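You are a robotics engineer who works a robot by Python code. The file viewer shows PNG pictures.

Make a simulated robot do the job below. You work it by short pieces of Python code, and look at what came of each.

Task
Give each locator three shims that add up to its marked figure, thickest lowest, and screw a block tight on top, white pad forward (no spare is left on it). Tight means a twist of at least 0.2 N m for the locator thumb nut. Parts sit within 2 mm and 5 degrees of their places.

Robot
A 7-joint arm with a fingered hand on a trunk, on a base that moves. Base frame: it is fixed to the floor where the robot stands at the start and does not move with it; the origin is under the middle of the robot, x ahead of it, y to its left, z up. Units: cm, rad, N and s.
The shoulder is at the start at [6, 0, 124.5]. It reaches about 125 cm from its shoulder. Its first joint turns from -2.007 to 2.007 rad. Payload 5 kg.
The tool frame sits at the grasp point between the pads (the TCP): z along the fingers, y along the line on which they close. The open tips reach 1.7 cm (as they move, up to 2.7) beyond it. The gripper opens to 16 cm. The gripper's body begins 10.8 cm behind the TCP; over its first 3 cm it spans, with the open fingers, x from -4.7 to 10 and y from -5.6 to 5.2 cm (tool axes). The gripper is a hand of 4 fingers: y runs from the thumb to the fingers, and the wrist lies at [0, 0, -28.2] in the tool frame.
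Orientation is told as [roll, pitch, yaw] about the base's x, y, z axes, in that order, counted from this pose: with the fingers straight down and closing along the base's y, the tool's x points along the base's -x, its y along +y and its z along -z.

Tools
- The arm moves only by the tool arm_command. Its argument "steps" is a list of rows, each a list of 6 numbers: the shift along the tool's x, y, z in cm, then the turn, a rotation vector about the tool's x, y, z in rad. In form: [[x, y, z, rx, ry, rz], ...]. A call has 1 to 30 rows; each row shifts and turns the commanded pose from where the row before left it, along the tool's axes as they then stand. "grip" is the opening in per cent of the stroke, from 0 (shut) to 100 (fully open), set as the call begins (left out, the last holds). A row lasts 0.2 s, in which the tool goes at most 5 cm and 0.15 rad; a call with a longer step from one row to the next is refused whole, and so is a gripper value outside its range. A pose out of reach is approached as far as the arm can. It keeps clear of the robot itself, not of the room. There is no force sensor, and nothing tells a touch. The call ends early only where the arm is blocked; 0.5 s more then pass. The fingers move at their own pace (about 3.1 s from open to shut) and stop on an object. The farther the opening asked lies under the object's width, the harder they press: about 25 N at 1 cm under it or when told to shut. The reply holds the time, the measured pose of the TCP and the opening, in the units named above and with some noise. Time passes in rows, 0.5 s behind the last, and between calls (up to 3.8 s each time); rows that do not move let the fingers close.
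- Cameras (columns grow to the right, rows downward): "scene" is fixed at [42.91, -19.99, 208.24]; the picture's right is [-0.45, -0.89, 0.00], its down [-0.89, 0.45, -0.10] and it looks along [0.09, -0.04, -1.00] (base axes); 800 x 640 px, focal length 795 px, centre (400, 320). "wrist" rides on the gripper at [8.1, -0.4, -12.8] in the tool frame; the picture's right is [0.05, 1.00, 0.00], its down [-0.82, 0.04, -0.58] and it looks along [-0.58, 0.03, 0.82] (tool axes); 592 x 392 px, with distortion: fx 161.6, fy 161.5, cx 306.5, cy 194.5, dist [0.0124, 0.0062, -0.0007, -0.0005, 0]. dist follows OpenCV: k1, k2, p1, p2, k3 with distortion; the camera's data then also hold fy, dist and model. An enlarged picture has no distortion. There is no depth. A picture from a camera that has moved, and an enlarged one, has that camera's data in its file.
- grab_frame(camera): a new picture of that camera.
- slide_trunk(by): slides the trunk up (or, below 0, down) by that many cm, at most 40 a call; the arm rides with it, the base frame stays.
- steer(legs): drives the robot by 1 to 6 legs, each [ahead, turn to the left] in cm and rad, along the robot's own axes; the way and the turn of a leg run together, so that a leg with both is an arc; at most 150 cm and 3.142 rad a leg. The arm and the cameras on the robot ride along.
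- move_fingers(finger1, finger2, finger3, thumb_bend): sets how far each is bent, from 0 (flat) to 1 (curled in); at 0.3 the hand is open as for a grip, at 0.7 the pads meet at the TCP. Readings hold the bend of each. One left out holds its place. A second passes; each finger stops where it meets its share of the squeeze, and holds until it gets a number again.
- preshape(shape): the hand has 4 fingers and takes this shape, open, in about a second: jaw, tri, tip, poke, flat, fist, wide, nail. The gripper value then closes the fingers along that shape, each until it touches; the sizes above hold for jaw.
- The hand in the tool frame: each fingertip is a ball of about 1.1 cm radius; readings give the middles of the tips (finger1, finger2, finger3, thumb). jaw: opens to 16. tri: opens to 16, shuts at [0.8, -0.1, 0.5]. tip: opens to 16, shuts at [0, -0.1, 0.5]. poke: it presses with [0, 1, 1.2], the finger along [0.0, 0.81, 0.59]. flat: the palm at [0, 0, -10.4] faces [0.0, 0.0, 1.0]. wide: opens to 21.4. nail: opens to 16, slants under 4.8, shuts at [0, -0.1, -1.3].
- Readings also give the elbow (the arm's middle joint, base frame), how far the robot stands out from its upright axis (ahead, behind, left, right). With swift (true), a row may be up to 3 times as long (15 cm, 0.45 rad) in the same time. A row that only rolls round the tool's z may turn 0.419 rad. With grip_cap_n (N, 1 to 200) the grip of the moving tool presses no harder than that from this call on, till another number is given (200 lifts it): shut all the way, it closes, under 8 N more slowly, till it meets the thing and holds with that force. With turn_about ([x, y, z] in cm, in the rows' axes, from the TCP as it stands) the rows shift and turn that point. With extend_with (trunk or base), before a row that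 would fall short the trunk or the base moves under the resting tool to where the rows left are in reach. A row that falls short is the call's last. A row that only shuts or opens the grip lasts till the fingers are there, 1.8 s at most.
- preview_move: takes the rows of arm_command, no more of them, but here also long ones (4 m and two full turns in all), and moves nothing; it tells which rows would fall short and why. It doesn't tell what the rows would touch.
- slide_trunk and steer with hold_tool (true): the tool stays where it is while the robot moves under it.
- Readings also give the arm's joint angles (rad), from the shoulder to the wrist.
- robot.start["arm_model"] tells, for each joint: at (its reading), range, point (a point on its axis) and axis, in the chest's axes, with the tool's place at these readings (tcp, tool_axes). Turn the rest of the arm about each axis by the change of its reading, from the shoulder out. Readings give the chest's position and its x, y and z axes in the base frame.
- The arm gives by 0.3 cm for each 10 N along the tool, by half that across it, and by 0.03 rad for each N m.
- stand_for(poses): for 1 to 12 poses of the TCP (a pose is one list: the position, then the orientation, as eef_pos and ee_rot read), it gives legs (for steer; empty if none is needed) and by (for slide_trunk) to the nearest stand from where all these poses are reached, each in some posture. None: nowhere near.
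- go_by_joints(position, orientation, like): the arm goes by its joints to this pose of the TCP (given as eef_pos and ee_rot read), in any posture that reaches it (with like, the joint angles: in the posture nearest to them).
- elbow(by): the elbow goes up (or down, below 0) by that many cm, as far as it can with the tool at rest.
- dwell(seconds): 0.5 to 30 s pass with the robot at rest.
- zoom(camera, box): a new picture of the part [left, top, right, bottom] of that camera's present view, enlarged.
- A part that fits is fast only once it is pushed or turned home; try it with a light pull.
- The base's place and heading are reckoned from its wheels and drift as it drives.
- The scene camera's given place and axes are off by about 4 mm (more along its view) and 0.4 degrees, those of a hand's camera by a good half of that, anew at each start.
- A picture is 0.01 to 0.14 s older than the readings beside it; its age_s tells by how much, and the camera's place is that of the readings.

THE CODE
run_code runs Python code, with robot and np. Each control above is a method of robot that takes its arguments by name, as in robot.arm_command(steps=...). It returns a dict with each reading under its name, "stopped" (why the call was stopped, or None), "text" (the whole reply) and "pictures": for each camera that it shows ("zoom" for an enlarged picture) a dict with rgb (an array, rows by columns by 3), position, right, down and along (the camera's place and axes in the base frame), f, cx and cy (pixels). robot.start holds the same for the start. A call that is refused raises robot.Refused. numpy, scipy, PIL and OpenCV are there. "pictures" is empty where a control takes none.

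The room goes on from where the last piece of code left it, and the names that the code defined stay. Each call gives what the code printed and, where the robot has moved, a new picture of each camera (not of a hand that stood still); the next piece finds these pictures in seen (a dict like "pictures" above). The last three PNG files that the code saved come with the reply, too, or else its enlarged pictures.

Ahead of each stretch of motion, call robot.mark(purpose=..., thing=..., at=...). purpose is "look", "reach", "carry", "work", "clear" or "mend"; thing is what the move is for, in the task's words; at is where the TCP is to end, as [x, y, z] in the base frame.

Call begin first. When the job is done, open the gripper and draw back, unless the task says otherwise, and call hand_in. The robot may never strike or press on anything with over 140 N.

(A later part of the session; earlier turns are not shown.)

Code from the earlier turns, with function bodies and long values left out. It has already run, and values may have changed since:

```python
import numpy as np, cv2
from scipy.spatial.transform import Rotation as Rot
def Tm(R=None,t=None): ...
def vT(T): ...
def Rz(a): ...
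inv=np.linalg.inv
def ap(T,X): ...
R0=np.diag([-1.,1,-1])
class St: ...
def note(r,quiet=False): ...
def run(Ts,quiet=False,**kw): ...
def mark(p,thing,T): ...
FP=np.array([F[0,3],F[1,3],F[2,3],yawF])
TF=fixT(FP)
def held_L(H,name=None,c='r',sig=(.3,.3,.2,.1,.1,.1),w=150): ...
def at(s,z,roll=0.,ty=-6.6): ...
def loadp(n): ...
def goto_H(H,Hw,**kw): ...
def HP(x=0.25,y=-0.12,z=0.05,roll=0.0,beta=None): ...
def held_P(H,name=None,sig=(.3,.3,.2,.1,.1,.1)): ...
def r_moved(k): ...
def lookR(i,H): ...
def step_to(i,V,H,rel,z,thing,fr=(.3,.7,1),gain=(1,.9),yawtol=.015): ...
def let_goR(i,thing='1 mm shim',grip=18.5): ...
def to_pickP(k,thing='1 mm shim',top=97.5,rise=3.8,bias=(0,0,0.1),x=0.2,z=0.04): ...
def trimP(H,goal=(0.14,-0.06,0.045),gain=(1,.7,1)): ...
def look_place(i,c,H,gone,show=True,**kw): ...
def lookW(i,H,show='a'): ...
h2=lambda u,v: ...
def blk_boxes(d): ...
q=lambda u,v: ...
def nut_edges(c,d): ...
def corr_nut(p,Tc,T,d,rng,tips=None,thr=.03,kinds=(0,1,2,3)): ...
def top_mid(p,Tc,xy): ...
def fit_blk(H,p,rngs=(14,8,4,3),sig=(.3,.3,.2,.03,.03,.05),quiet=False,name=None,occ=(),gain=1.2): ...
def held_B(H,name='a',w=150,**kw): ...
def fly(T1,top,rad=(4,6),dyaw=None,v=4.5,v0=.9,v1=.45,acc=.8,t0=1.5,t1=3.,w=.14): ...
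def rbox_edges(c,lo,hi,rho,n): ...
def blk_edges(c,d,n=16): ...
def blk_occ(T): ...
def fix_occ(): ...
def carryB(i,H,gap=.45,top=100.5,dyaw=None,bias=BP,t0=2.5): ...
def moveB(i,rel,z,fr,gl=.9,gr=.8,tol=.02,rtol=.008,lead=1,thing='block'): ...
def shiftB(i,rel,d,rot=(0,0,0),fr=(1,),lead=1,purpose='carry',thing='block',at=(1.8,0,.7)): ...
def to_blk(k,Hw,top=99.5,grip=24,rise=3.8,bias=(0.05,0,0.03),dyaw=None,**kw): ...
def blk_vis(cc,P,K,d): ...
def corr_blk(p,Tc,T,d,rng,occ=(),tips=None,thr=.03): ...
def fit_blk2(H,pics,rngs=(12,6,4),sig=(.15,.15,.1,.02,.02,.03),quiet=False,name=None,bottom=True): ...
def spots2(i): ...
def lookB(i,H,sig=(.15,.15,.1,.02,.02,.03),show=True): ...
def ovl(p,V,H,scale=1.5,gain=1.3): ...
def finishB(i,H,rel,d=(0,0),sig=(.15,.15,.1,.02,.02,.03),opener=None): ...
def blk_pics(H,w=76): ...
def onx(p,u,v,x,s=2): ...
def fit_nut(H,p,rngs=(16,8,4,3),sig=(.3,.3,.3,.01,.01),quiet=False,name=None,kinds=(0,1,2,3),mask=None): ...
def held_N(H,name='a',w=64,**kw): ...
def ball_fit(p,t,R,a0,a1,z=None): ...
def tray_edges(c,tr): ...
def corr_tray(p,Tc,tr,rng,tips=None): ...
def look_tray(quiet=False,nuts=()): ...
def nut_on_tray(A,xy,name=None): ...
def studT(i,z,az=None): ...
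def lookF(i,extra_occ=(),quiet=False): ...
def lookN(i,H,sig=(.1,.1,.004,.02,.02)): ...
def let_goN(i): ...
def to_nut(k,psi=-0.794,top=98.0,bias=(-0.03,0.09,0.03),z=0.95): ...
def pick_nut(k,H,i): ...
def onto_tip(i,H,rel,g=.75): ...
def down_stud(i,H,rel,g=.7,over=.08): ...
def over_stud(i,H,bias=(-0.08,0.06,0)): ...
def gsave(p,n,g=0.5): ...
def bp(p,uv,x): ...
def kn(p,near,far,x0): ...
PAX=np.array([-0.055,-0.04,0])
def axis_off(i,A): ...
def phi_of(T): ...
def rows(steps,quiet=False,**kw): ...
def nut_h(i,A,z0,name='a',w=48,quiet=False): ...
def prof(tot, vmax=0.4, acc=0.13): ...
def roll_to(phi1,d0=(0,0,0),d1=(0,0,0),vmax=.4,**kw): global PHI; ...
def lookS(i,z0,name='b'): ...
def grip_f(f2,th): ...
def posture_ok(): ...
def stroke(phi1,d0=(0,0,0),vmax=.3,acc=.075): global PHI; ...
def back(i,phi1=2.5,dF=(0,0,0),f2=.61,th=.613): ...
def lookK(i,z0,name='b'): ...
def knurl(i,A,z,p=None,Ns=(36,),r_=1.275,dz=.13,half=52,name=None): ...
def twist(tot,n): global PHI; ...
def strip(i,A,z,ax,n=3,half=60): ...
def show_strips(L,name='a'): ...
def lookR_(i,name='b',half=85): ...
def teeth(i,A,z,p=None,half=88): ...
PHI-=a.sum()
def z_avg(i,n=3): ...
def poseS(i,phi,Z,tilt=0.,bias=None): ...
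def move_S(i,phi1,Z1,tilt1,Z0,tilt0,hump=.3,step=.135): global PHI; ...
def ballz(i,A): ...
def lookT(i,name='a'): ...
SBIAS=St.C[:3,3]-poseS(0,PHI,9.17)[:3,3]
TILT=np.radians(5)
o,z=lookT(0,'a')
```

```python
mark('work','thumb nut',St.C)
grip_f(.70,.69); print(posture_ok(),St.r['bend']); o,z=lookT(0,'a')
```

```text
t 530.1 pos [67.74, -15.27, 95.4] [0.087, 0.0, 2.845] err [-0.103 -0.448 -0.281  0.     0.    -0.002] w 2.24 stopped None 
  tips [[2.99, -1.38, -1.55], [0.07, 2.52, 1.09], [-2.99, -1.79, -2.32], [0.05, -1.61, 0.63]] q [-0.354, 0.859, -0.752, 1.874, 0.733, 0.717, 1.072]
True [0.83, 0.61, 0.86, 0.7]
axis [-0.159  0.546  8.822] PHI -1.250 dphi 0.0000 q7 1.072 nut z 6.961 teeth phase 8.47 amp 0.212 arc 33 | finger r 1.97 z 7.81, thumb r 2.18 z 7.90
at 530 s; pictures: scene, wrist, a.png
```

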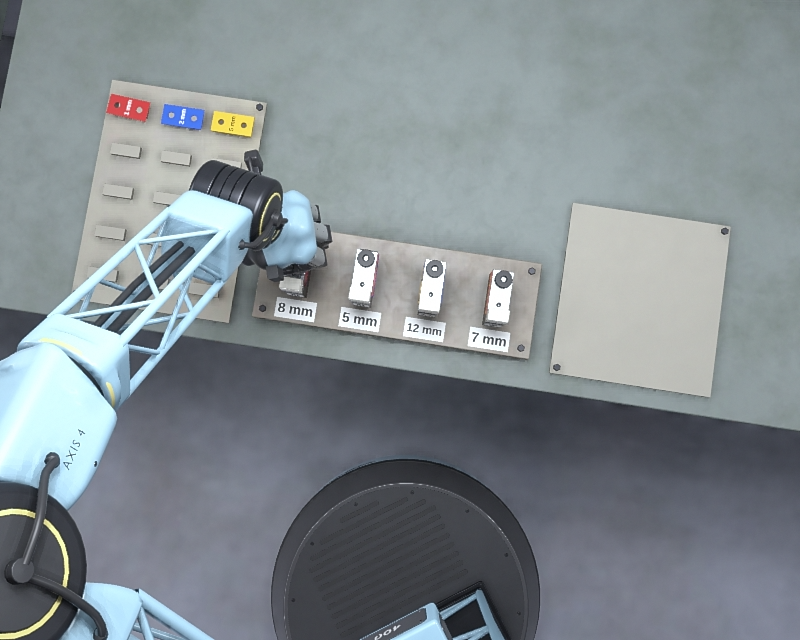

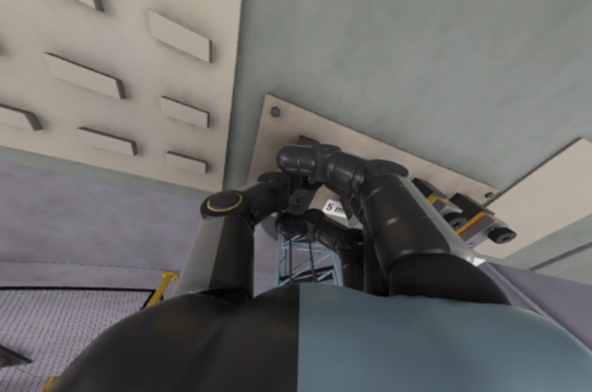

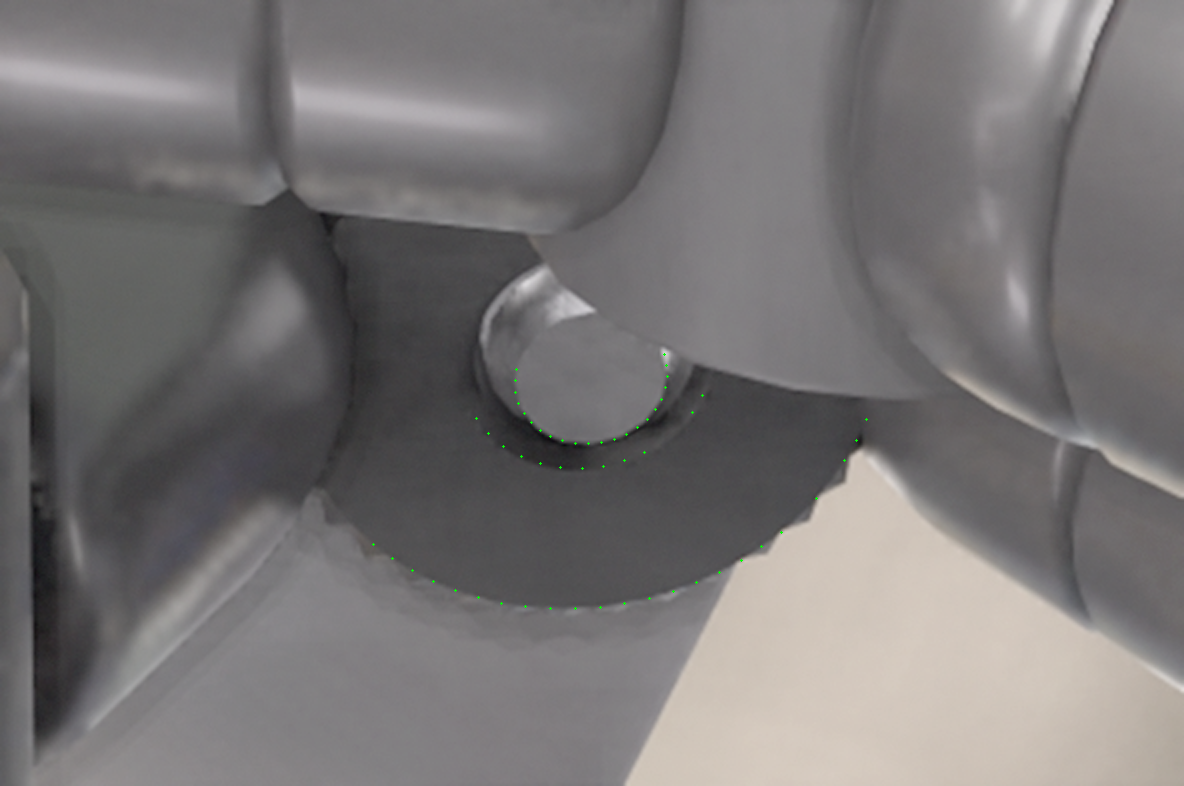

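```python
def twistS(i,deg,n,Z=8.78,tilt=TILT):
    global PHI
    w=np.r_[.6,np.ones(n-2),.6] if n>2 else np.ones(n); u=np.cumsum(w)/w.sum(); ph=PHI-np.radians(deg)*u
    run([poseS(i,p_,Z,tilt) for p_ in ph]); PHI=ph[-1]
PIC=[St.pn]
mark('work','thumb nut',St.C)
twistS(0,7,2); o,z=lookT(0,'a'); PIC.append(St.pn)
```

```text
t 530.7 pos [67.76, -15.22, 95.35] [0.088, -0.004, 2.726] err [-0.166 -0.497 -0.235 -0.001 -0.004 -0.005] w 2.21 stopped None 
  tips [[2.99, -1.38, -1.55], [0.07, 2.72, 1.07], [-2.99, -1.79, -2.32], [-0.03, -1.56, 0.5]] q [-0.375, 0.883, -0.789, 1.864, 0.768, 0.754, 1.164]
axis [-0.128  0.578  8.769] PHI -1.372 dphi 0.0058 q7 1.164 nut z 6.959 teeth phase 6.02 amp 0.117 arc 32 | finger r 2.15 z 7.79, thumb r 2.17 z 7.98
at 531 s; pictures: scene, wrist, a.png
```

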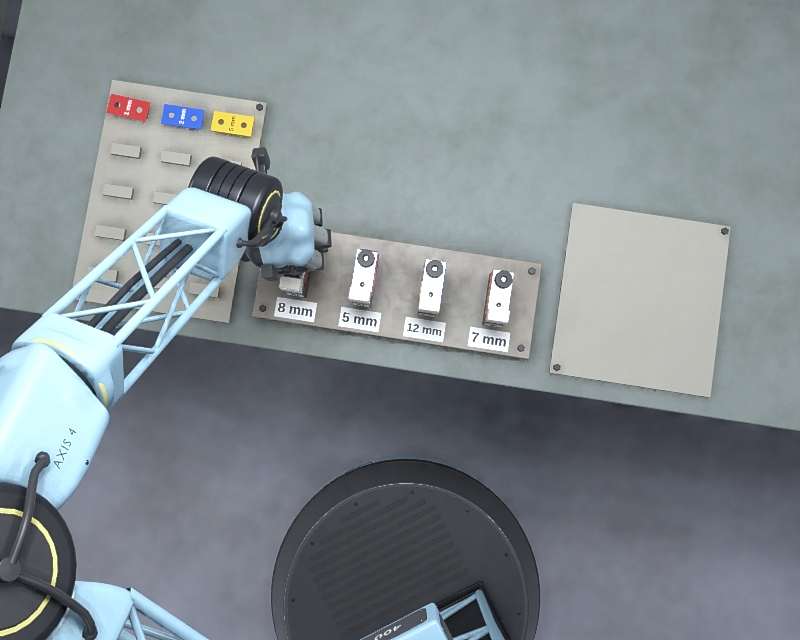

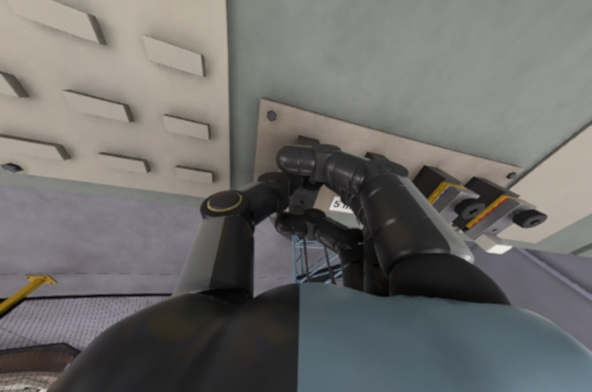

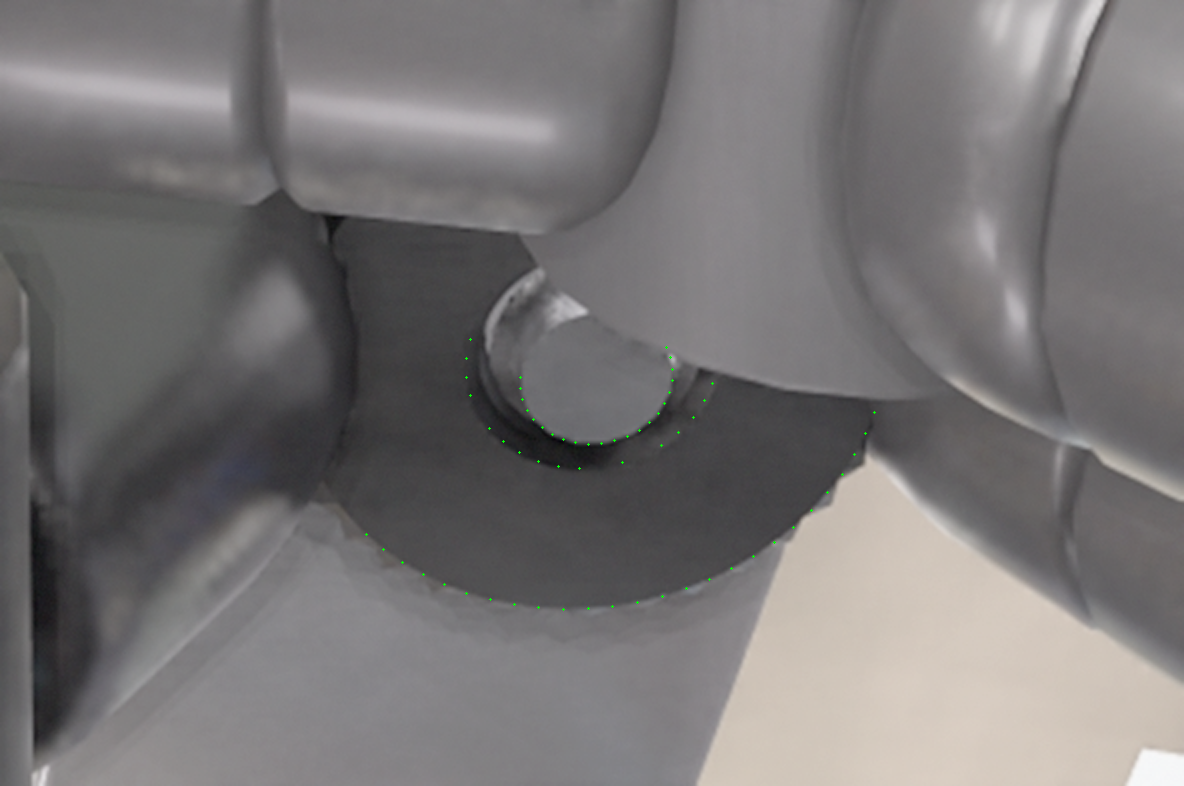

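```python
mark('work','thumb nut',St.C)
twistS(0,28,7); o,z=lookT(0,'a'); PIC.append(St.pn)
```

```text
t 532.6 pos [67.97, -15.56, 95.36] [0.085, 0.0, 2.229] err [-0.012 -0.337 -0.231  0.002 -0.     0.003] w 2.24 stopped None 
  tips [[2.99, -1.38, -1.55], [0.03, 2.23, 1.17], [-2.99, -1.79, -2.32], [-0.04, -1.47, 0.61]] q [-0.412, 0.944, -0.88, 1.833, 0.852, 0.864, 1.597]
axis [0.085 0.403 8.837] PHI -1.861 dphi -0.0044 q7 1.597 nut z 6.961 teeth None | finger r 1.85 z 7.71, thumb r 1.89 z 7.95
at 533 s; pictures: scene, wrist, a.png
```

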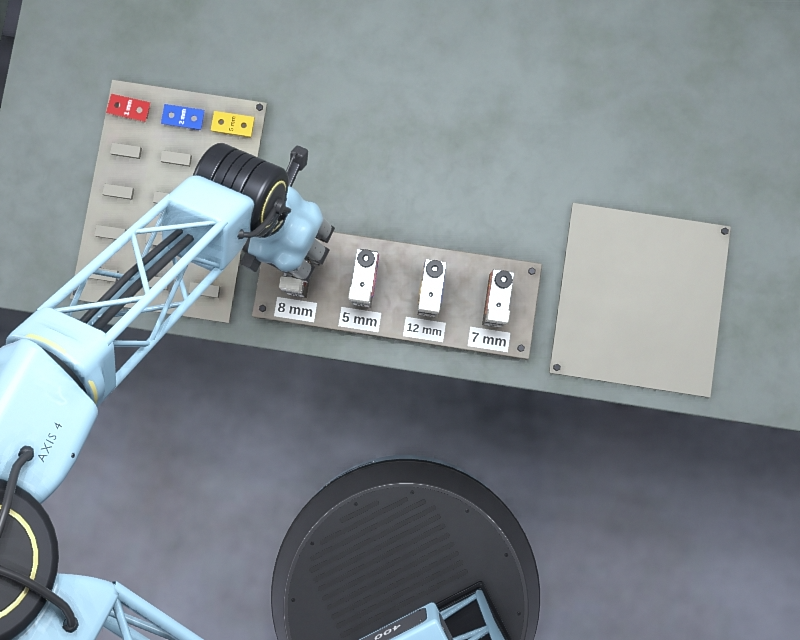

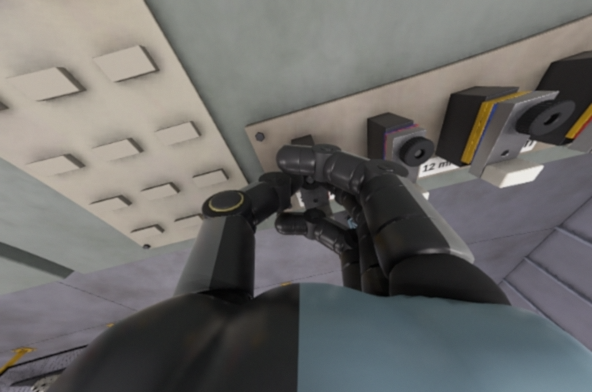

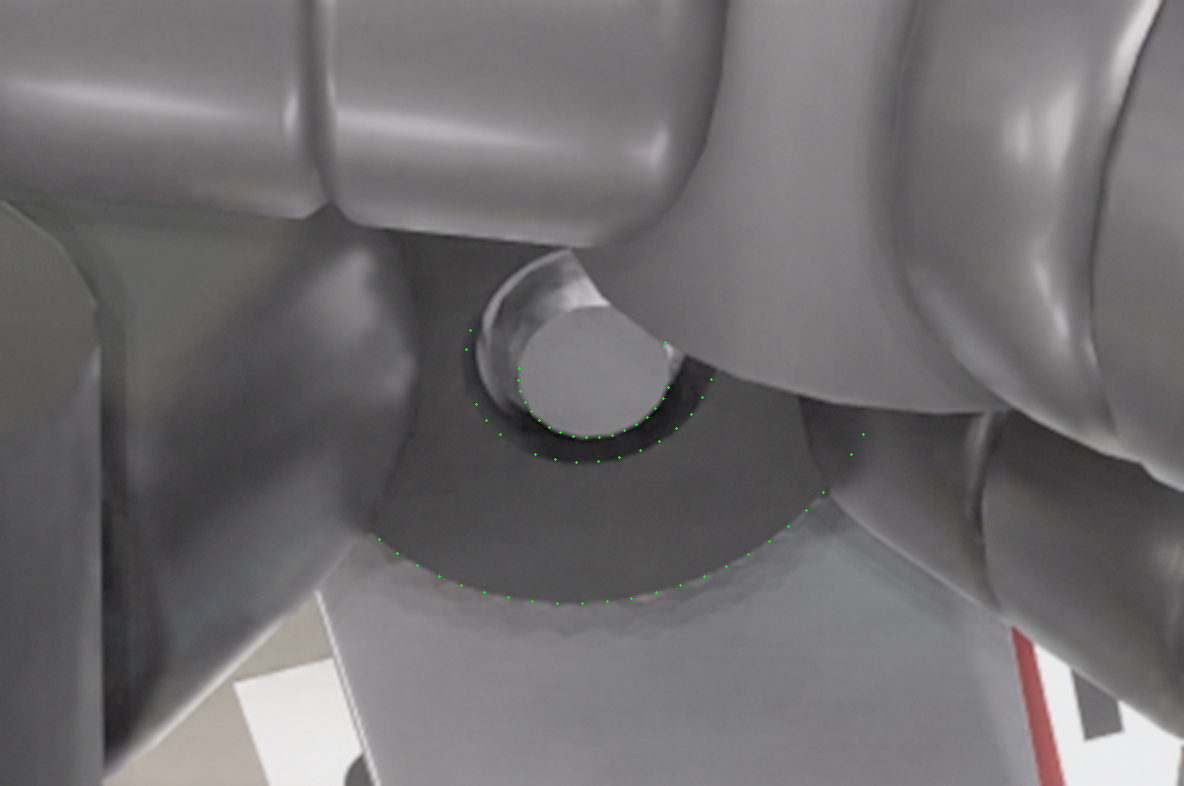

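```python
mark('work','thumb nut',St.C)
grip_f(.61,.61); print(posture_ok()); o,z=lookT(0,'a'); PIC.append(St.pn)
```

```text
t 534.0 pos [67.64, -15.77, 95.17] [0.087, -0.003, 2.227] err [-0.049  0.034 -0.008  0.    -0.003  0.005] w 2.54 stopped None 
  tips [[2.99, -1.38, -1.55], [0.04, 3.03, 0.74], [-2.99, -1.79, -2.32], [-0.04, -3.1, 0.33]] q [-0.408, 0.944, -0.88, 1.836, 0.852, 0.86, 1.595]
True
axis [0.039 0.061 8.779] PHI -1.861 dphi -0.0063 q7 1.595 nut z 6.971 teeth phase 9.08 amp 0.144 arc 23 | finger r 2.95 z 8.15, thumb r 3.20 z 8.03
at 534 s; pictures: scene, wrist, a.png
```

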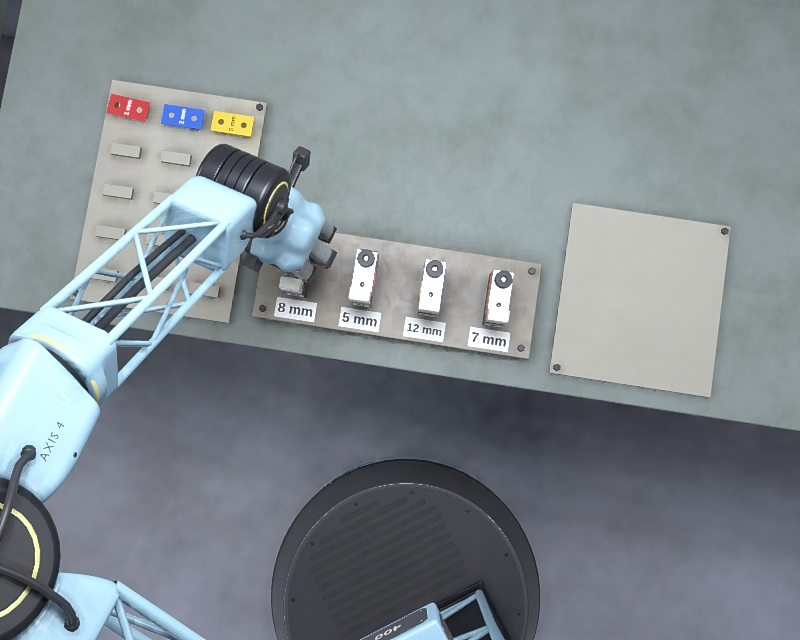

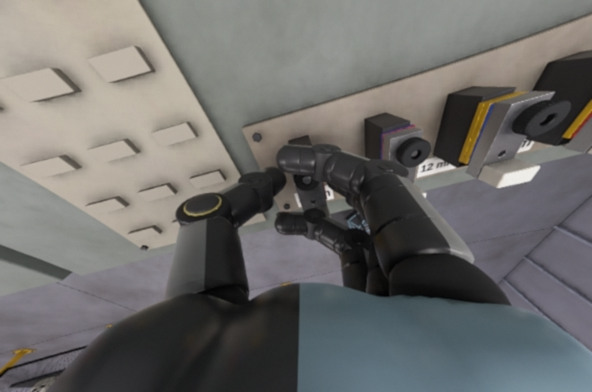

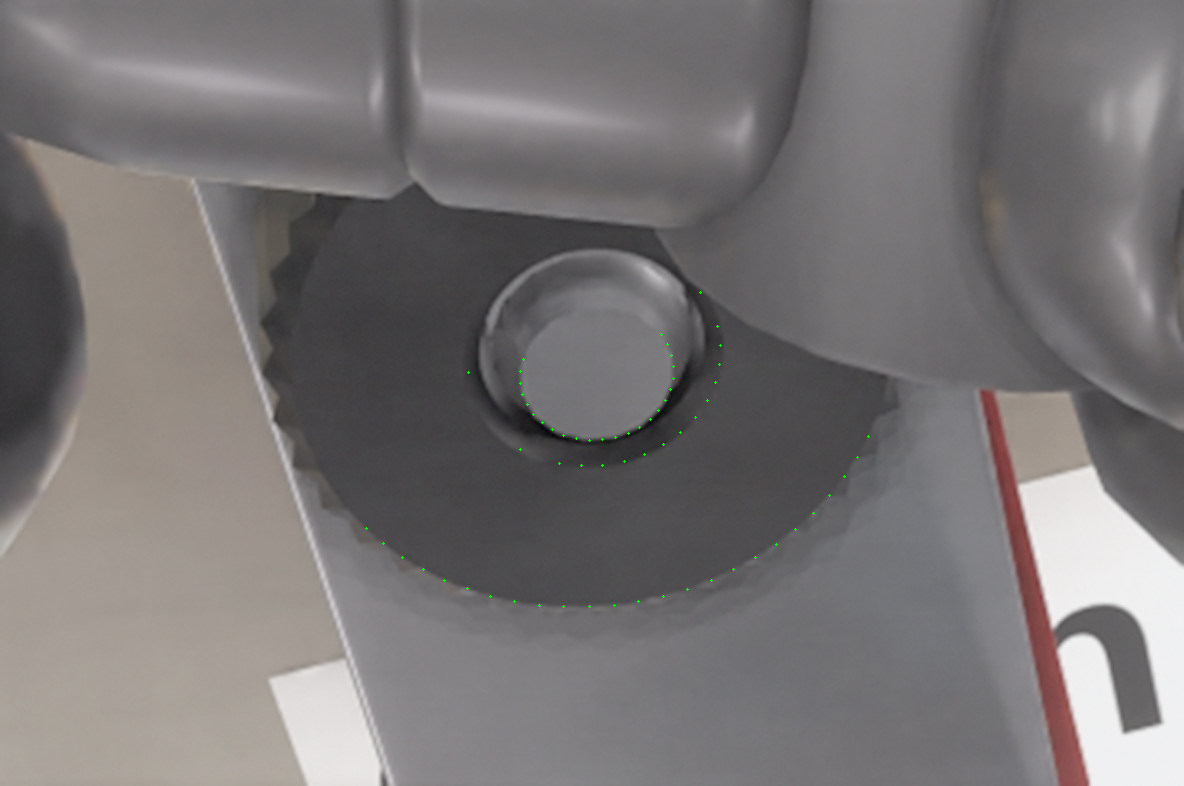

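```python
mark('work','thumb nut',poseS(0,-1.25,8.78,TILT))
move_S(0,-1.25,8.78,TILT,8.78,TILT,hump=0); o,z=lookT(0,'a'); print(z_avg(0))
```

```text
t 535.7 pos [67.71, -15.85, 95.13] [0.089, -0.002, 2.846] err [ 0.038  0.089  0.037 -0.002 -0.002 -0.003] w 2.51 stopped None 
  tips [[2.99, -1.38, -1.55], [-0.02, 2.85, 0.57], [-2.99, -1.79, -2.32], [-0.04, -3.1, 0.33]] q [-0.351, 0.862, -0.757, 1.874, 0.738, 0.723, 1.061]
axis [0.006 0.12  8.756] PHI -1.250 dphi 0.0012 q7 1.061 nut z 6.975 teeth phase 9.51 amp 0.255 arc 48 | finger r 2.71 z 8.29, thumb r 3.24 z 8.00
[6.973 6.974 6.973]
at 536 s; pictures: scene, wrist, a.png
```

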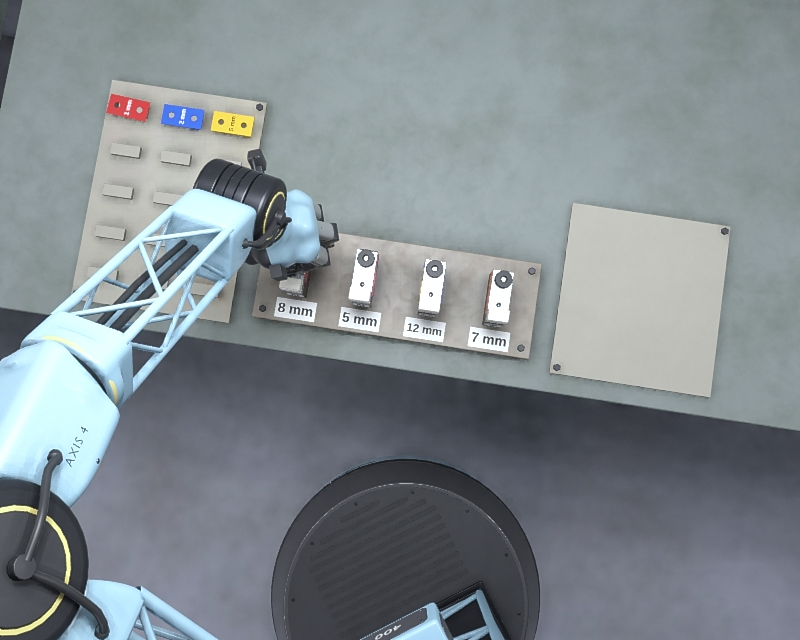

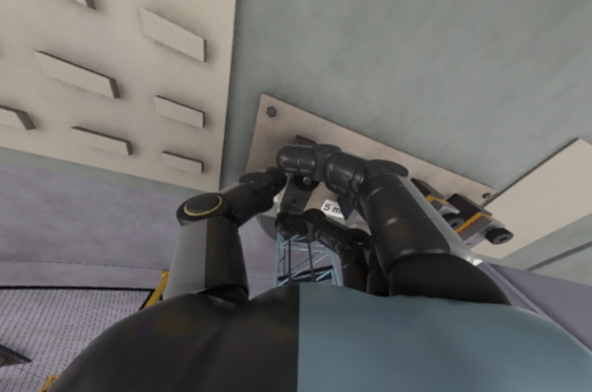

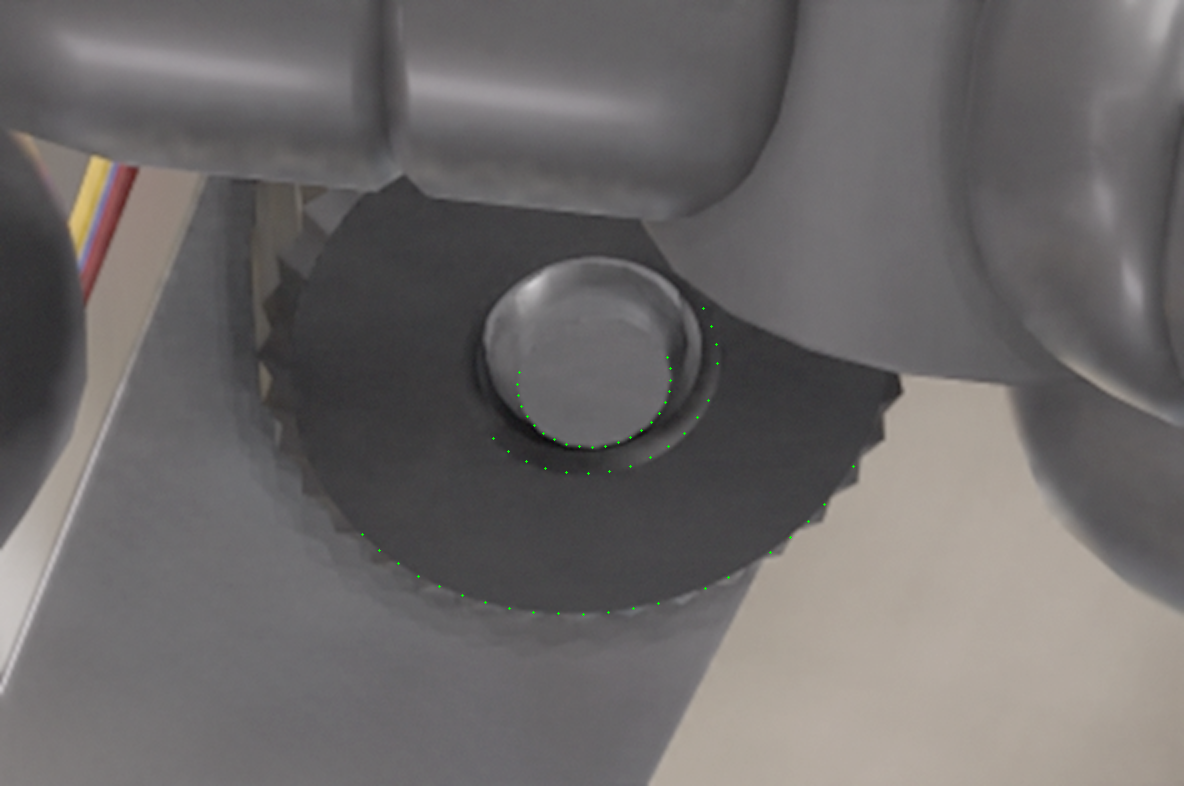

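```python
for k in range(2): lookT(0,None)
r=robot.dwell(seconds=3); note(r)
for k in range(2): lookT(0,None)
```

```text
axis [0.005 0.119 8.756] PHI -1.250 dphi 0.0012 q7 1.061 nut z 6.974 teeth phase 9.48 amp 0.256 arc 48 | finger r 2.71 z 8.29, thumb r 3.24 z 8.00
axis [0.006 0.12  8.757] PHI -1.250 dphi 0.0012 q7 1.061 nut z 6.974 teeth phase 9.49 amp 0.254 arc 48 | finger r 2.71 z 8.29, thumb r 3.24 z 8.00
t 538.7 pos [67.71, -15.85, 95.13] [0.09, -0.003, 2.843] err [ 0.038  0.089  0.037 -0.003 -0.003  0.   ] w 2.51 stopped None 
  tips [[2.99, -1.38, -1.55], [-0.02, 2.85, 0.57], [-2.99, -1.79, -2.32], [-0.04, -3.1, 0.33]] q [-0.353, 0.864, -0.757, 1.873, 0.738, 0.723, 1.063]
axis [0.008 0.119 8.758] PHI -1.250 dphi -0.0008 q7 1.063 nut z 6.973 teeth phase 9.42 amp 0.258 arc 48 | finger r 2.71 z 8.29, thumb r 3.24 z 8.00
axis [0.008 0.121 8.759] PHI -1.250 dphi -0.0007 q7 1.063 nut z 6.972 teeth phase 9.46 amp 0.262 arc 48 | finger r 2.71 z 8.29, thumb r 3.24 z 8.00
at 539 s; pictures: scene, wrist, 2663_zoom.png, 2664_zoom.png, 2665_zoom.png
```

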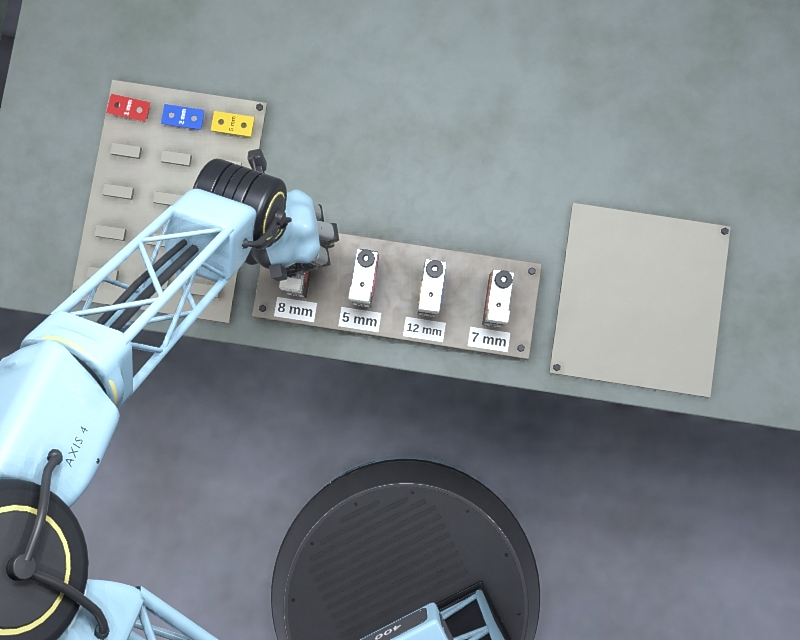

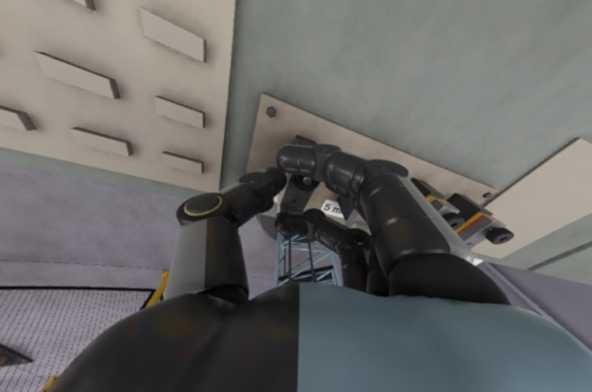

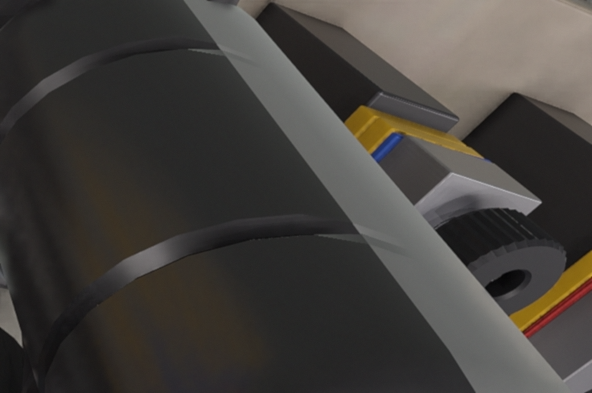

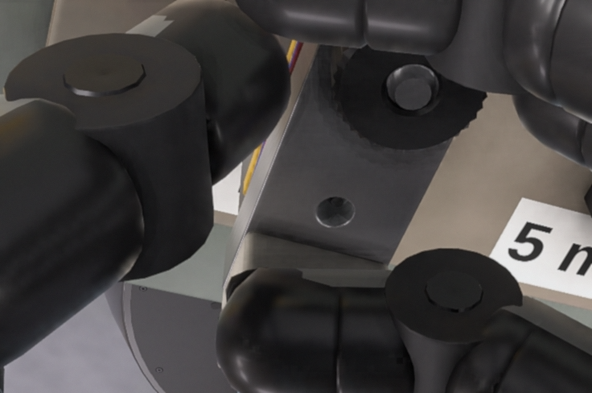

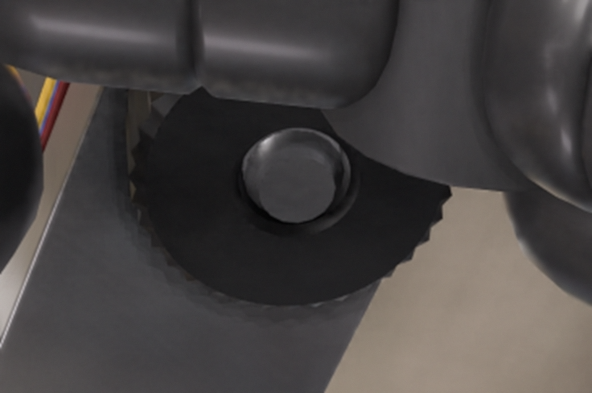

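```python
mark('work','thumb nut',St.C)
grip_f(.70,.69); o,z=lookT(0,None); PIC=[St.pn]
twistS(0,10,4); o,z=lookT(0,'b'); PIC.append(St.pn)
grip_f(.61,.61); o,z=lookT(0,'a'); PIC.append(St.pn)
```

```text
t 540.0 pos [67.75, -15.53, 95.42] [0.088, -0.002, 2.845] err [-0.017 -0.202 -0.279 -0.001 -0.002 -0.002] w 2.18 stopped None 
  tips [[2.99, -1.38, -1.55], [0.06, 1.96, 0.91], [-2.99, -1.79, -2.32], [-0.05, -1.68, 0.48]] q [-0.354, 0.86, -0.761, 1.873, 0.737, 0.726, 1.065]
axis [0.021 0.311 9.045] PHI -1.250 dphi -0.0003 q7 1.065 nut z 6.961 teeth phase 0.04 amp 0.118 arc 17 | finger r 1.69 z 8.16, thumb r 1.99 z 8.27
t 541.4 pos [67.68, -15.62, 95.6] [0.088, -0.001, 2.671] err [-0.084 -0.077 -0.449 -0.001 -0.001 -0.002] w 2.06 stopped None 
  tips [[2.99, -1.38, -1.55], [-0.01, 1.91, 0.86], [-2.99, -1.79, -2.32], [0.05, -1.33, 0.35]] q [-0.375, 0.883, -0.798, 1.861, 0.766, 0.764, 1.218]
axis [0.033 0.296 9.086] PHI -1.425 dphi -0.0007 q7 1.218 nut z 6.957 teeth None | finger r 1.62 z 8.24, thumb r 1.65 z 8.47
t 542.4 pos [67.71, -15.69, 95.27] [0.091, -0.003, 2.666] err [-0.025 -0.058 -0.116 -0.004 -0.003  0.003] w 2.52 stopped None 
  tips [[2.99, -1.38, -1.55], [0.01, 2.74, 0.7], [-2.99, -1.79, -2.32], [-0.05, -3.09, 0.34]] q [-0.372, 0.887, -0.796, 1.861, 0.768, 0.763, 1.218]
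axis [0.038 0.095 8.813] PHI -1.425 dphi -0.0035 q7 1.218 nut z 6.971 teeth phase 9.43 amp 0.158 arc 45 | finger r 2.64 z 8.21, thumb r 3.20 z 8.05
at 542 s; pictures: scene, wrist, b.png, a.png
```

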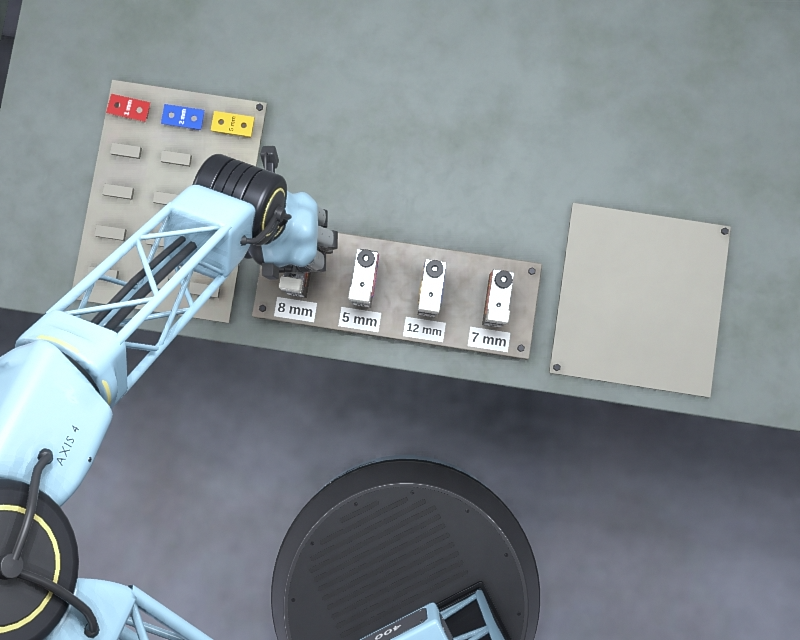

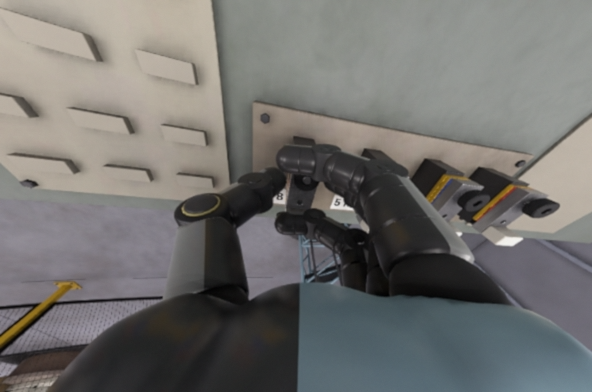

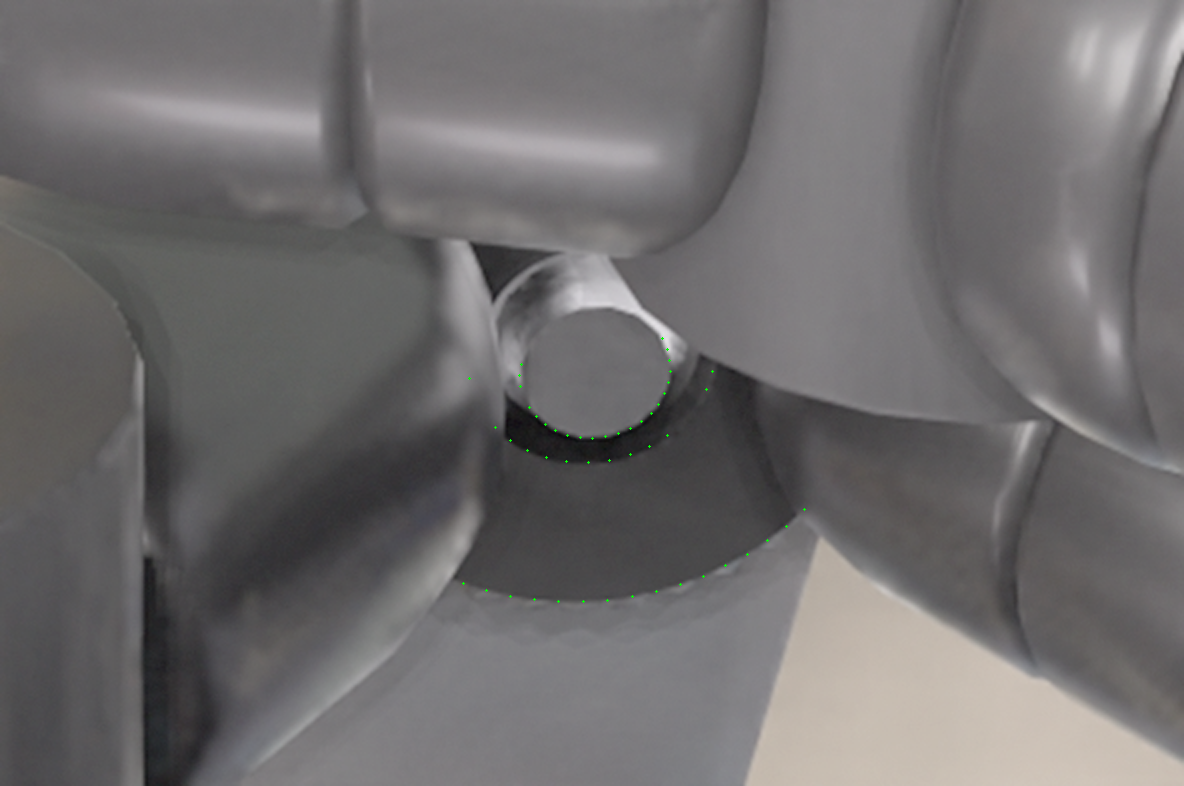

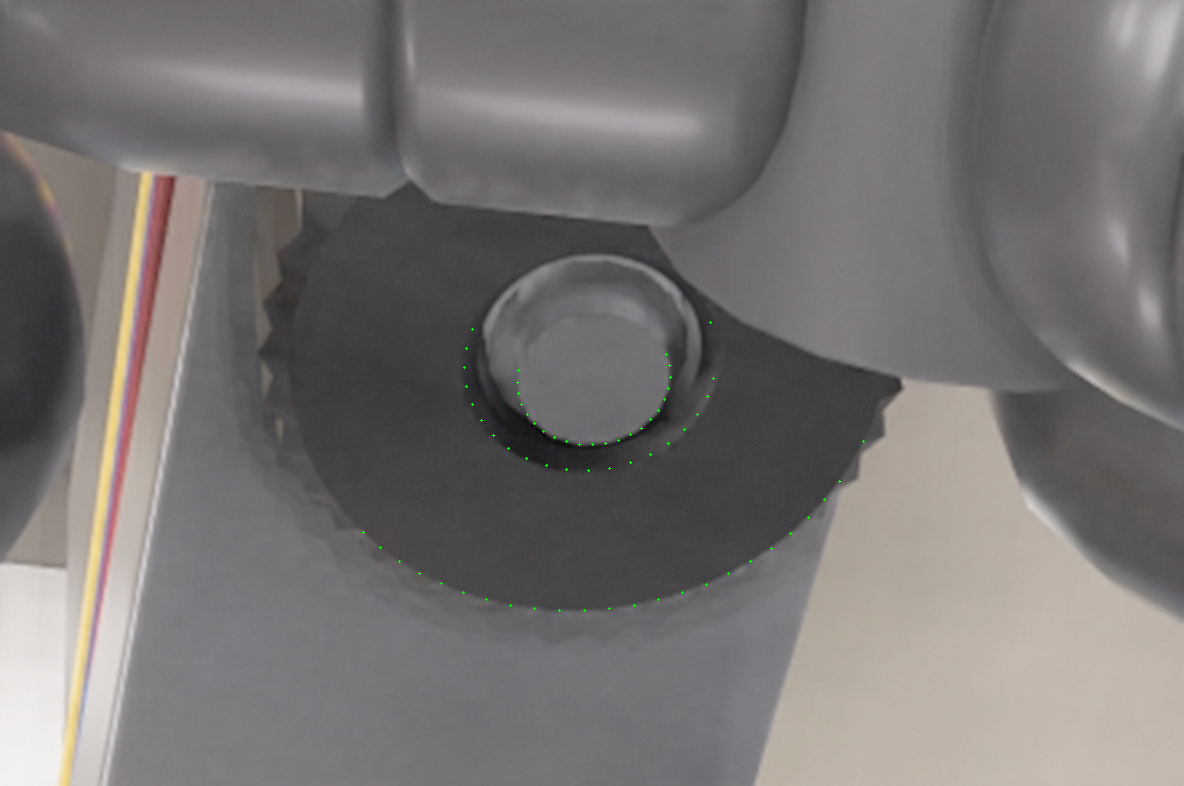

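```python
mark('work','thumb nut',poseS(0,PHI,8.65,TILT))
run([poseS(0,PHI,8.65,TILT)]); o,z=lookT(0,None)
grip_f(.70,.69); o,z=lookT(0,'b')
```

```text
t 542.9 pos [67.65, -15.72, 95.08] [0.091, -0.003, 2.666] err [-0.065 -0.009 -0.052 -0.004 -0.003  0.003] w 2.52 stopped None 
  tips [[2.99, -1.38, -1.55], [0.04, 2.82, 0.67], [-2.99, -1.79, -2.32], [-0.05, -3.09, 0.34]] q [-0.37, 0.89, -0.792, 1.861, 0.77, 0.761, 1.218]
axis [0.034 0.152 8.59 ] PHI -1.425 dphi -0.0026 q7 1.218 nut z 6.970 teeth phase 9.42 amp 0.178 arc 54 | finger r 2.66 z 8.02, thumb r 3.26 z 7.82
t 544.2 pos [67.78, -15.66, 95.37] [0.088, -0.002, 2.668] err [ 0.024 -0.096 -0.351 -0.001 -0.002  0.001] w 2.11 stopped None 
  tips [[2.99, -1.38, -1.55], [0.0, 2.17, 0.93], [-2.99, -1.79, -2.32], [0.0, -1.54, 0.37]] q [-0.374, 0.887, -0.794, 1.859, 0.77, 0.764, 1.22]
axis [0.002 0.455 8.87 ] PHI -1.425 dphi -0.0022 q7 1.220 nut z 6.956 teeth phase 6.10 amp 0.007 arc 19 | finger r 1.73 z 7.98, thumb r 2.02 z 8.21
at 544 s; pictures: scene, wrist, b.png
```

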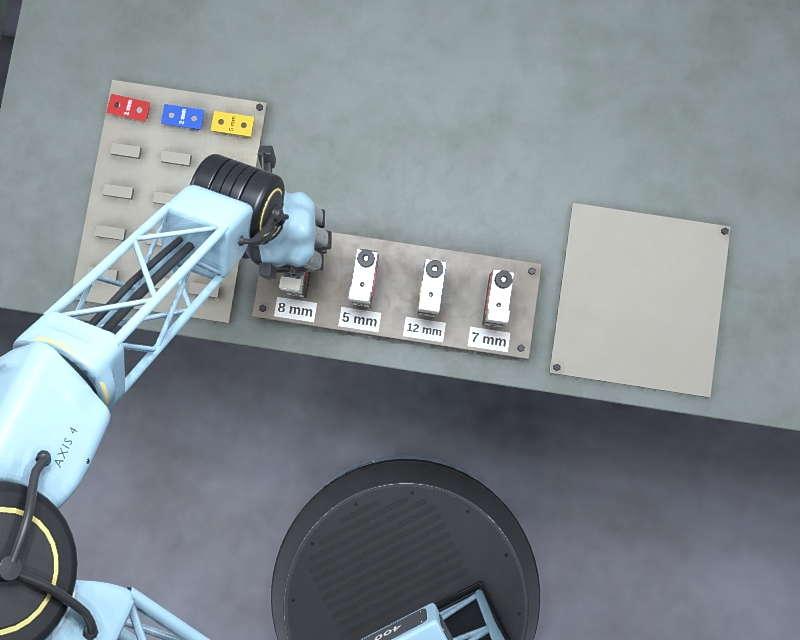

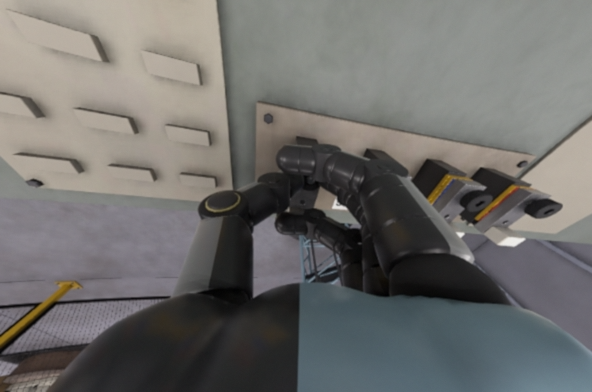

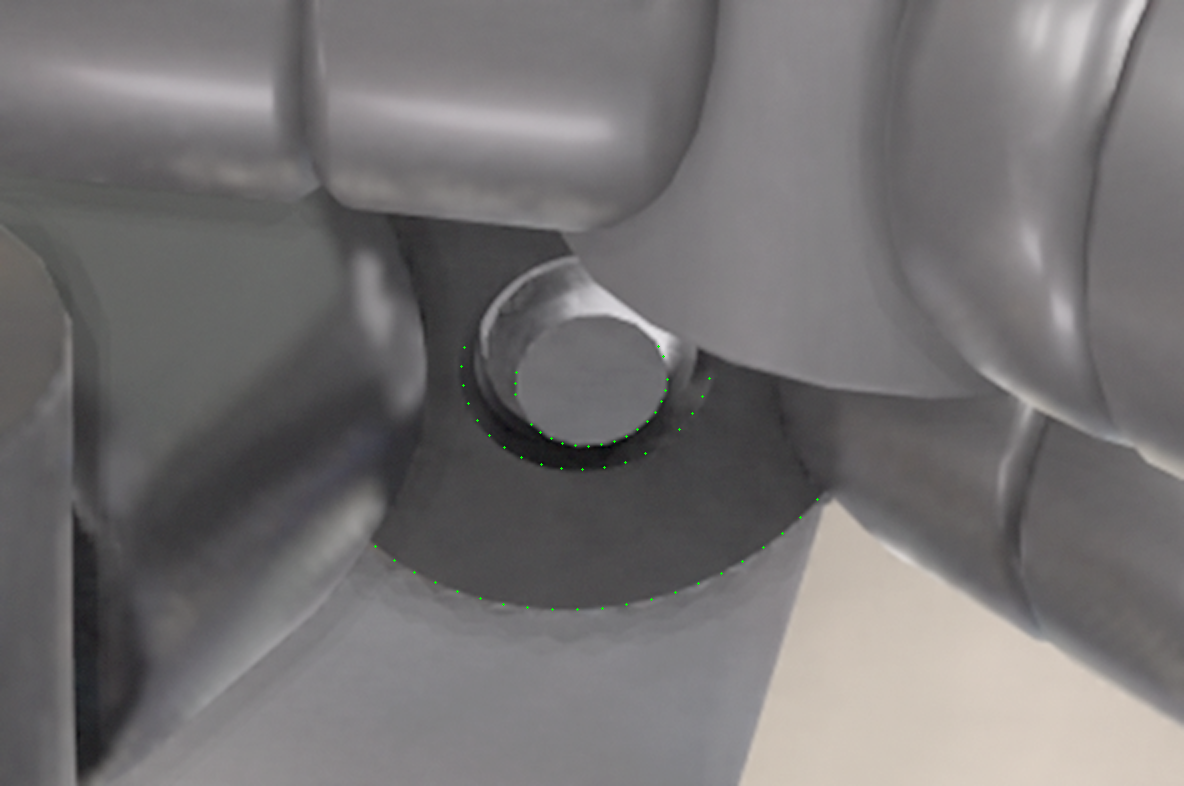

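```python
mark('work','thumb nut',St.C)
twistS(0,25,4,Z=8.65); o,z=lookT(0,'b')
grip_f(.61,.61); o,z=lookT(0,'a'); print(z_avg(0))
```

```text
t 545.6 pos [67.5, -15.53, 95.46] [0.087, -0.003, 2.234] err [-0.324  0.034 -0.43   0.    -0.003 -0.002] w 2.06 stopped None 
  tips [[2.99, -1.38, -1.55], [0.04, 1.95, 0.78], [-2.99, -1.79, -2.32], [0.0, -1.67, 0.26]] q [-0.419, 0.946, -0.89, 1.838, 0.855, 0.869, 1.588]
axis [-0.186  0.213  9.01 ] PHI -1.861 dphi 0.0017 q7 1.588 nut z 6.953 teeth None | finger r 1.80 z 8.25, thumb r 1.87 z 8.45
t 546.7 pos [67.68, -15.79, 95.23] [0.087, -0.001, 2.232] err [-0.008  0.032 -0.199  0.    -0.001  0.   ] w 2.55 stopped None 
  tips [[2.99, -1.38, -1.55], [-0.02, 2.78, 0.71], [-2.99, -1.79, -2.32], [-0.03, -3.21, 0.46]] q [-0.415, 0.949, -0.887, 1.836, 0.859, 0.864, 1.587]
axis [-0.033  0.153  8.657] PHI -1.861 dphi -0.0001 q7 1.587 nut z 6.970 teeth phase 4.57 amp 0.093 arc 50 | finger r 2.63 z 8.04, thumb r 3.36 z 7.76
[6.97  6.969 6.97 ]
at 547 s; pictures: scene, wrist, b.png, a.png
```

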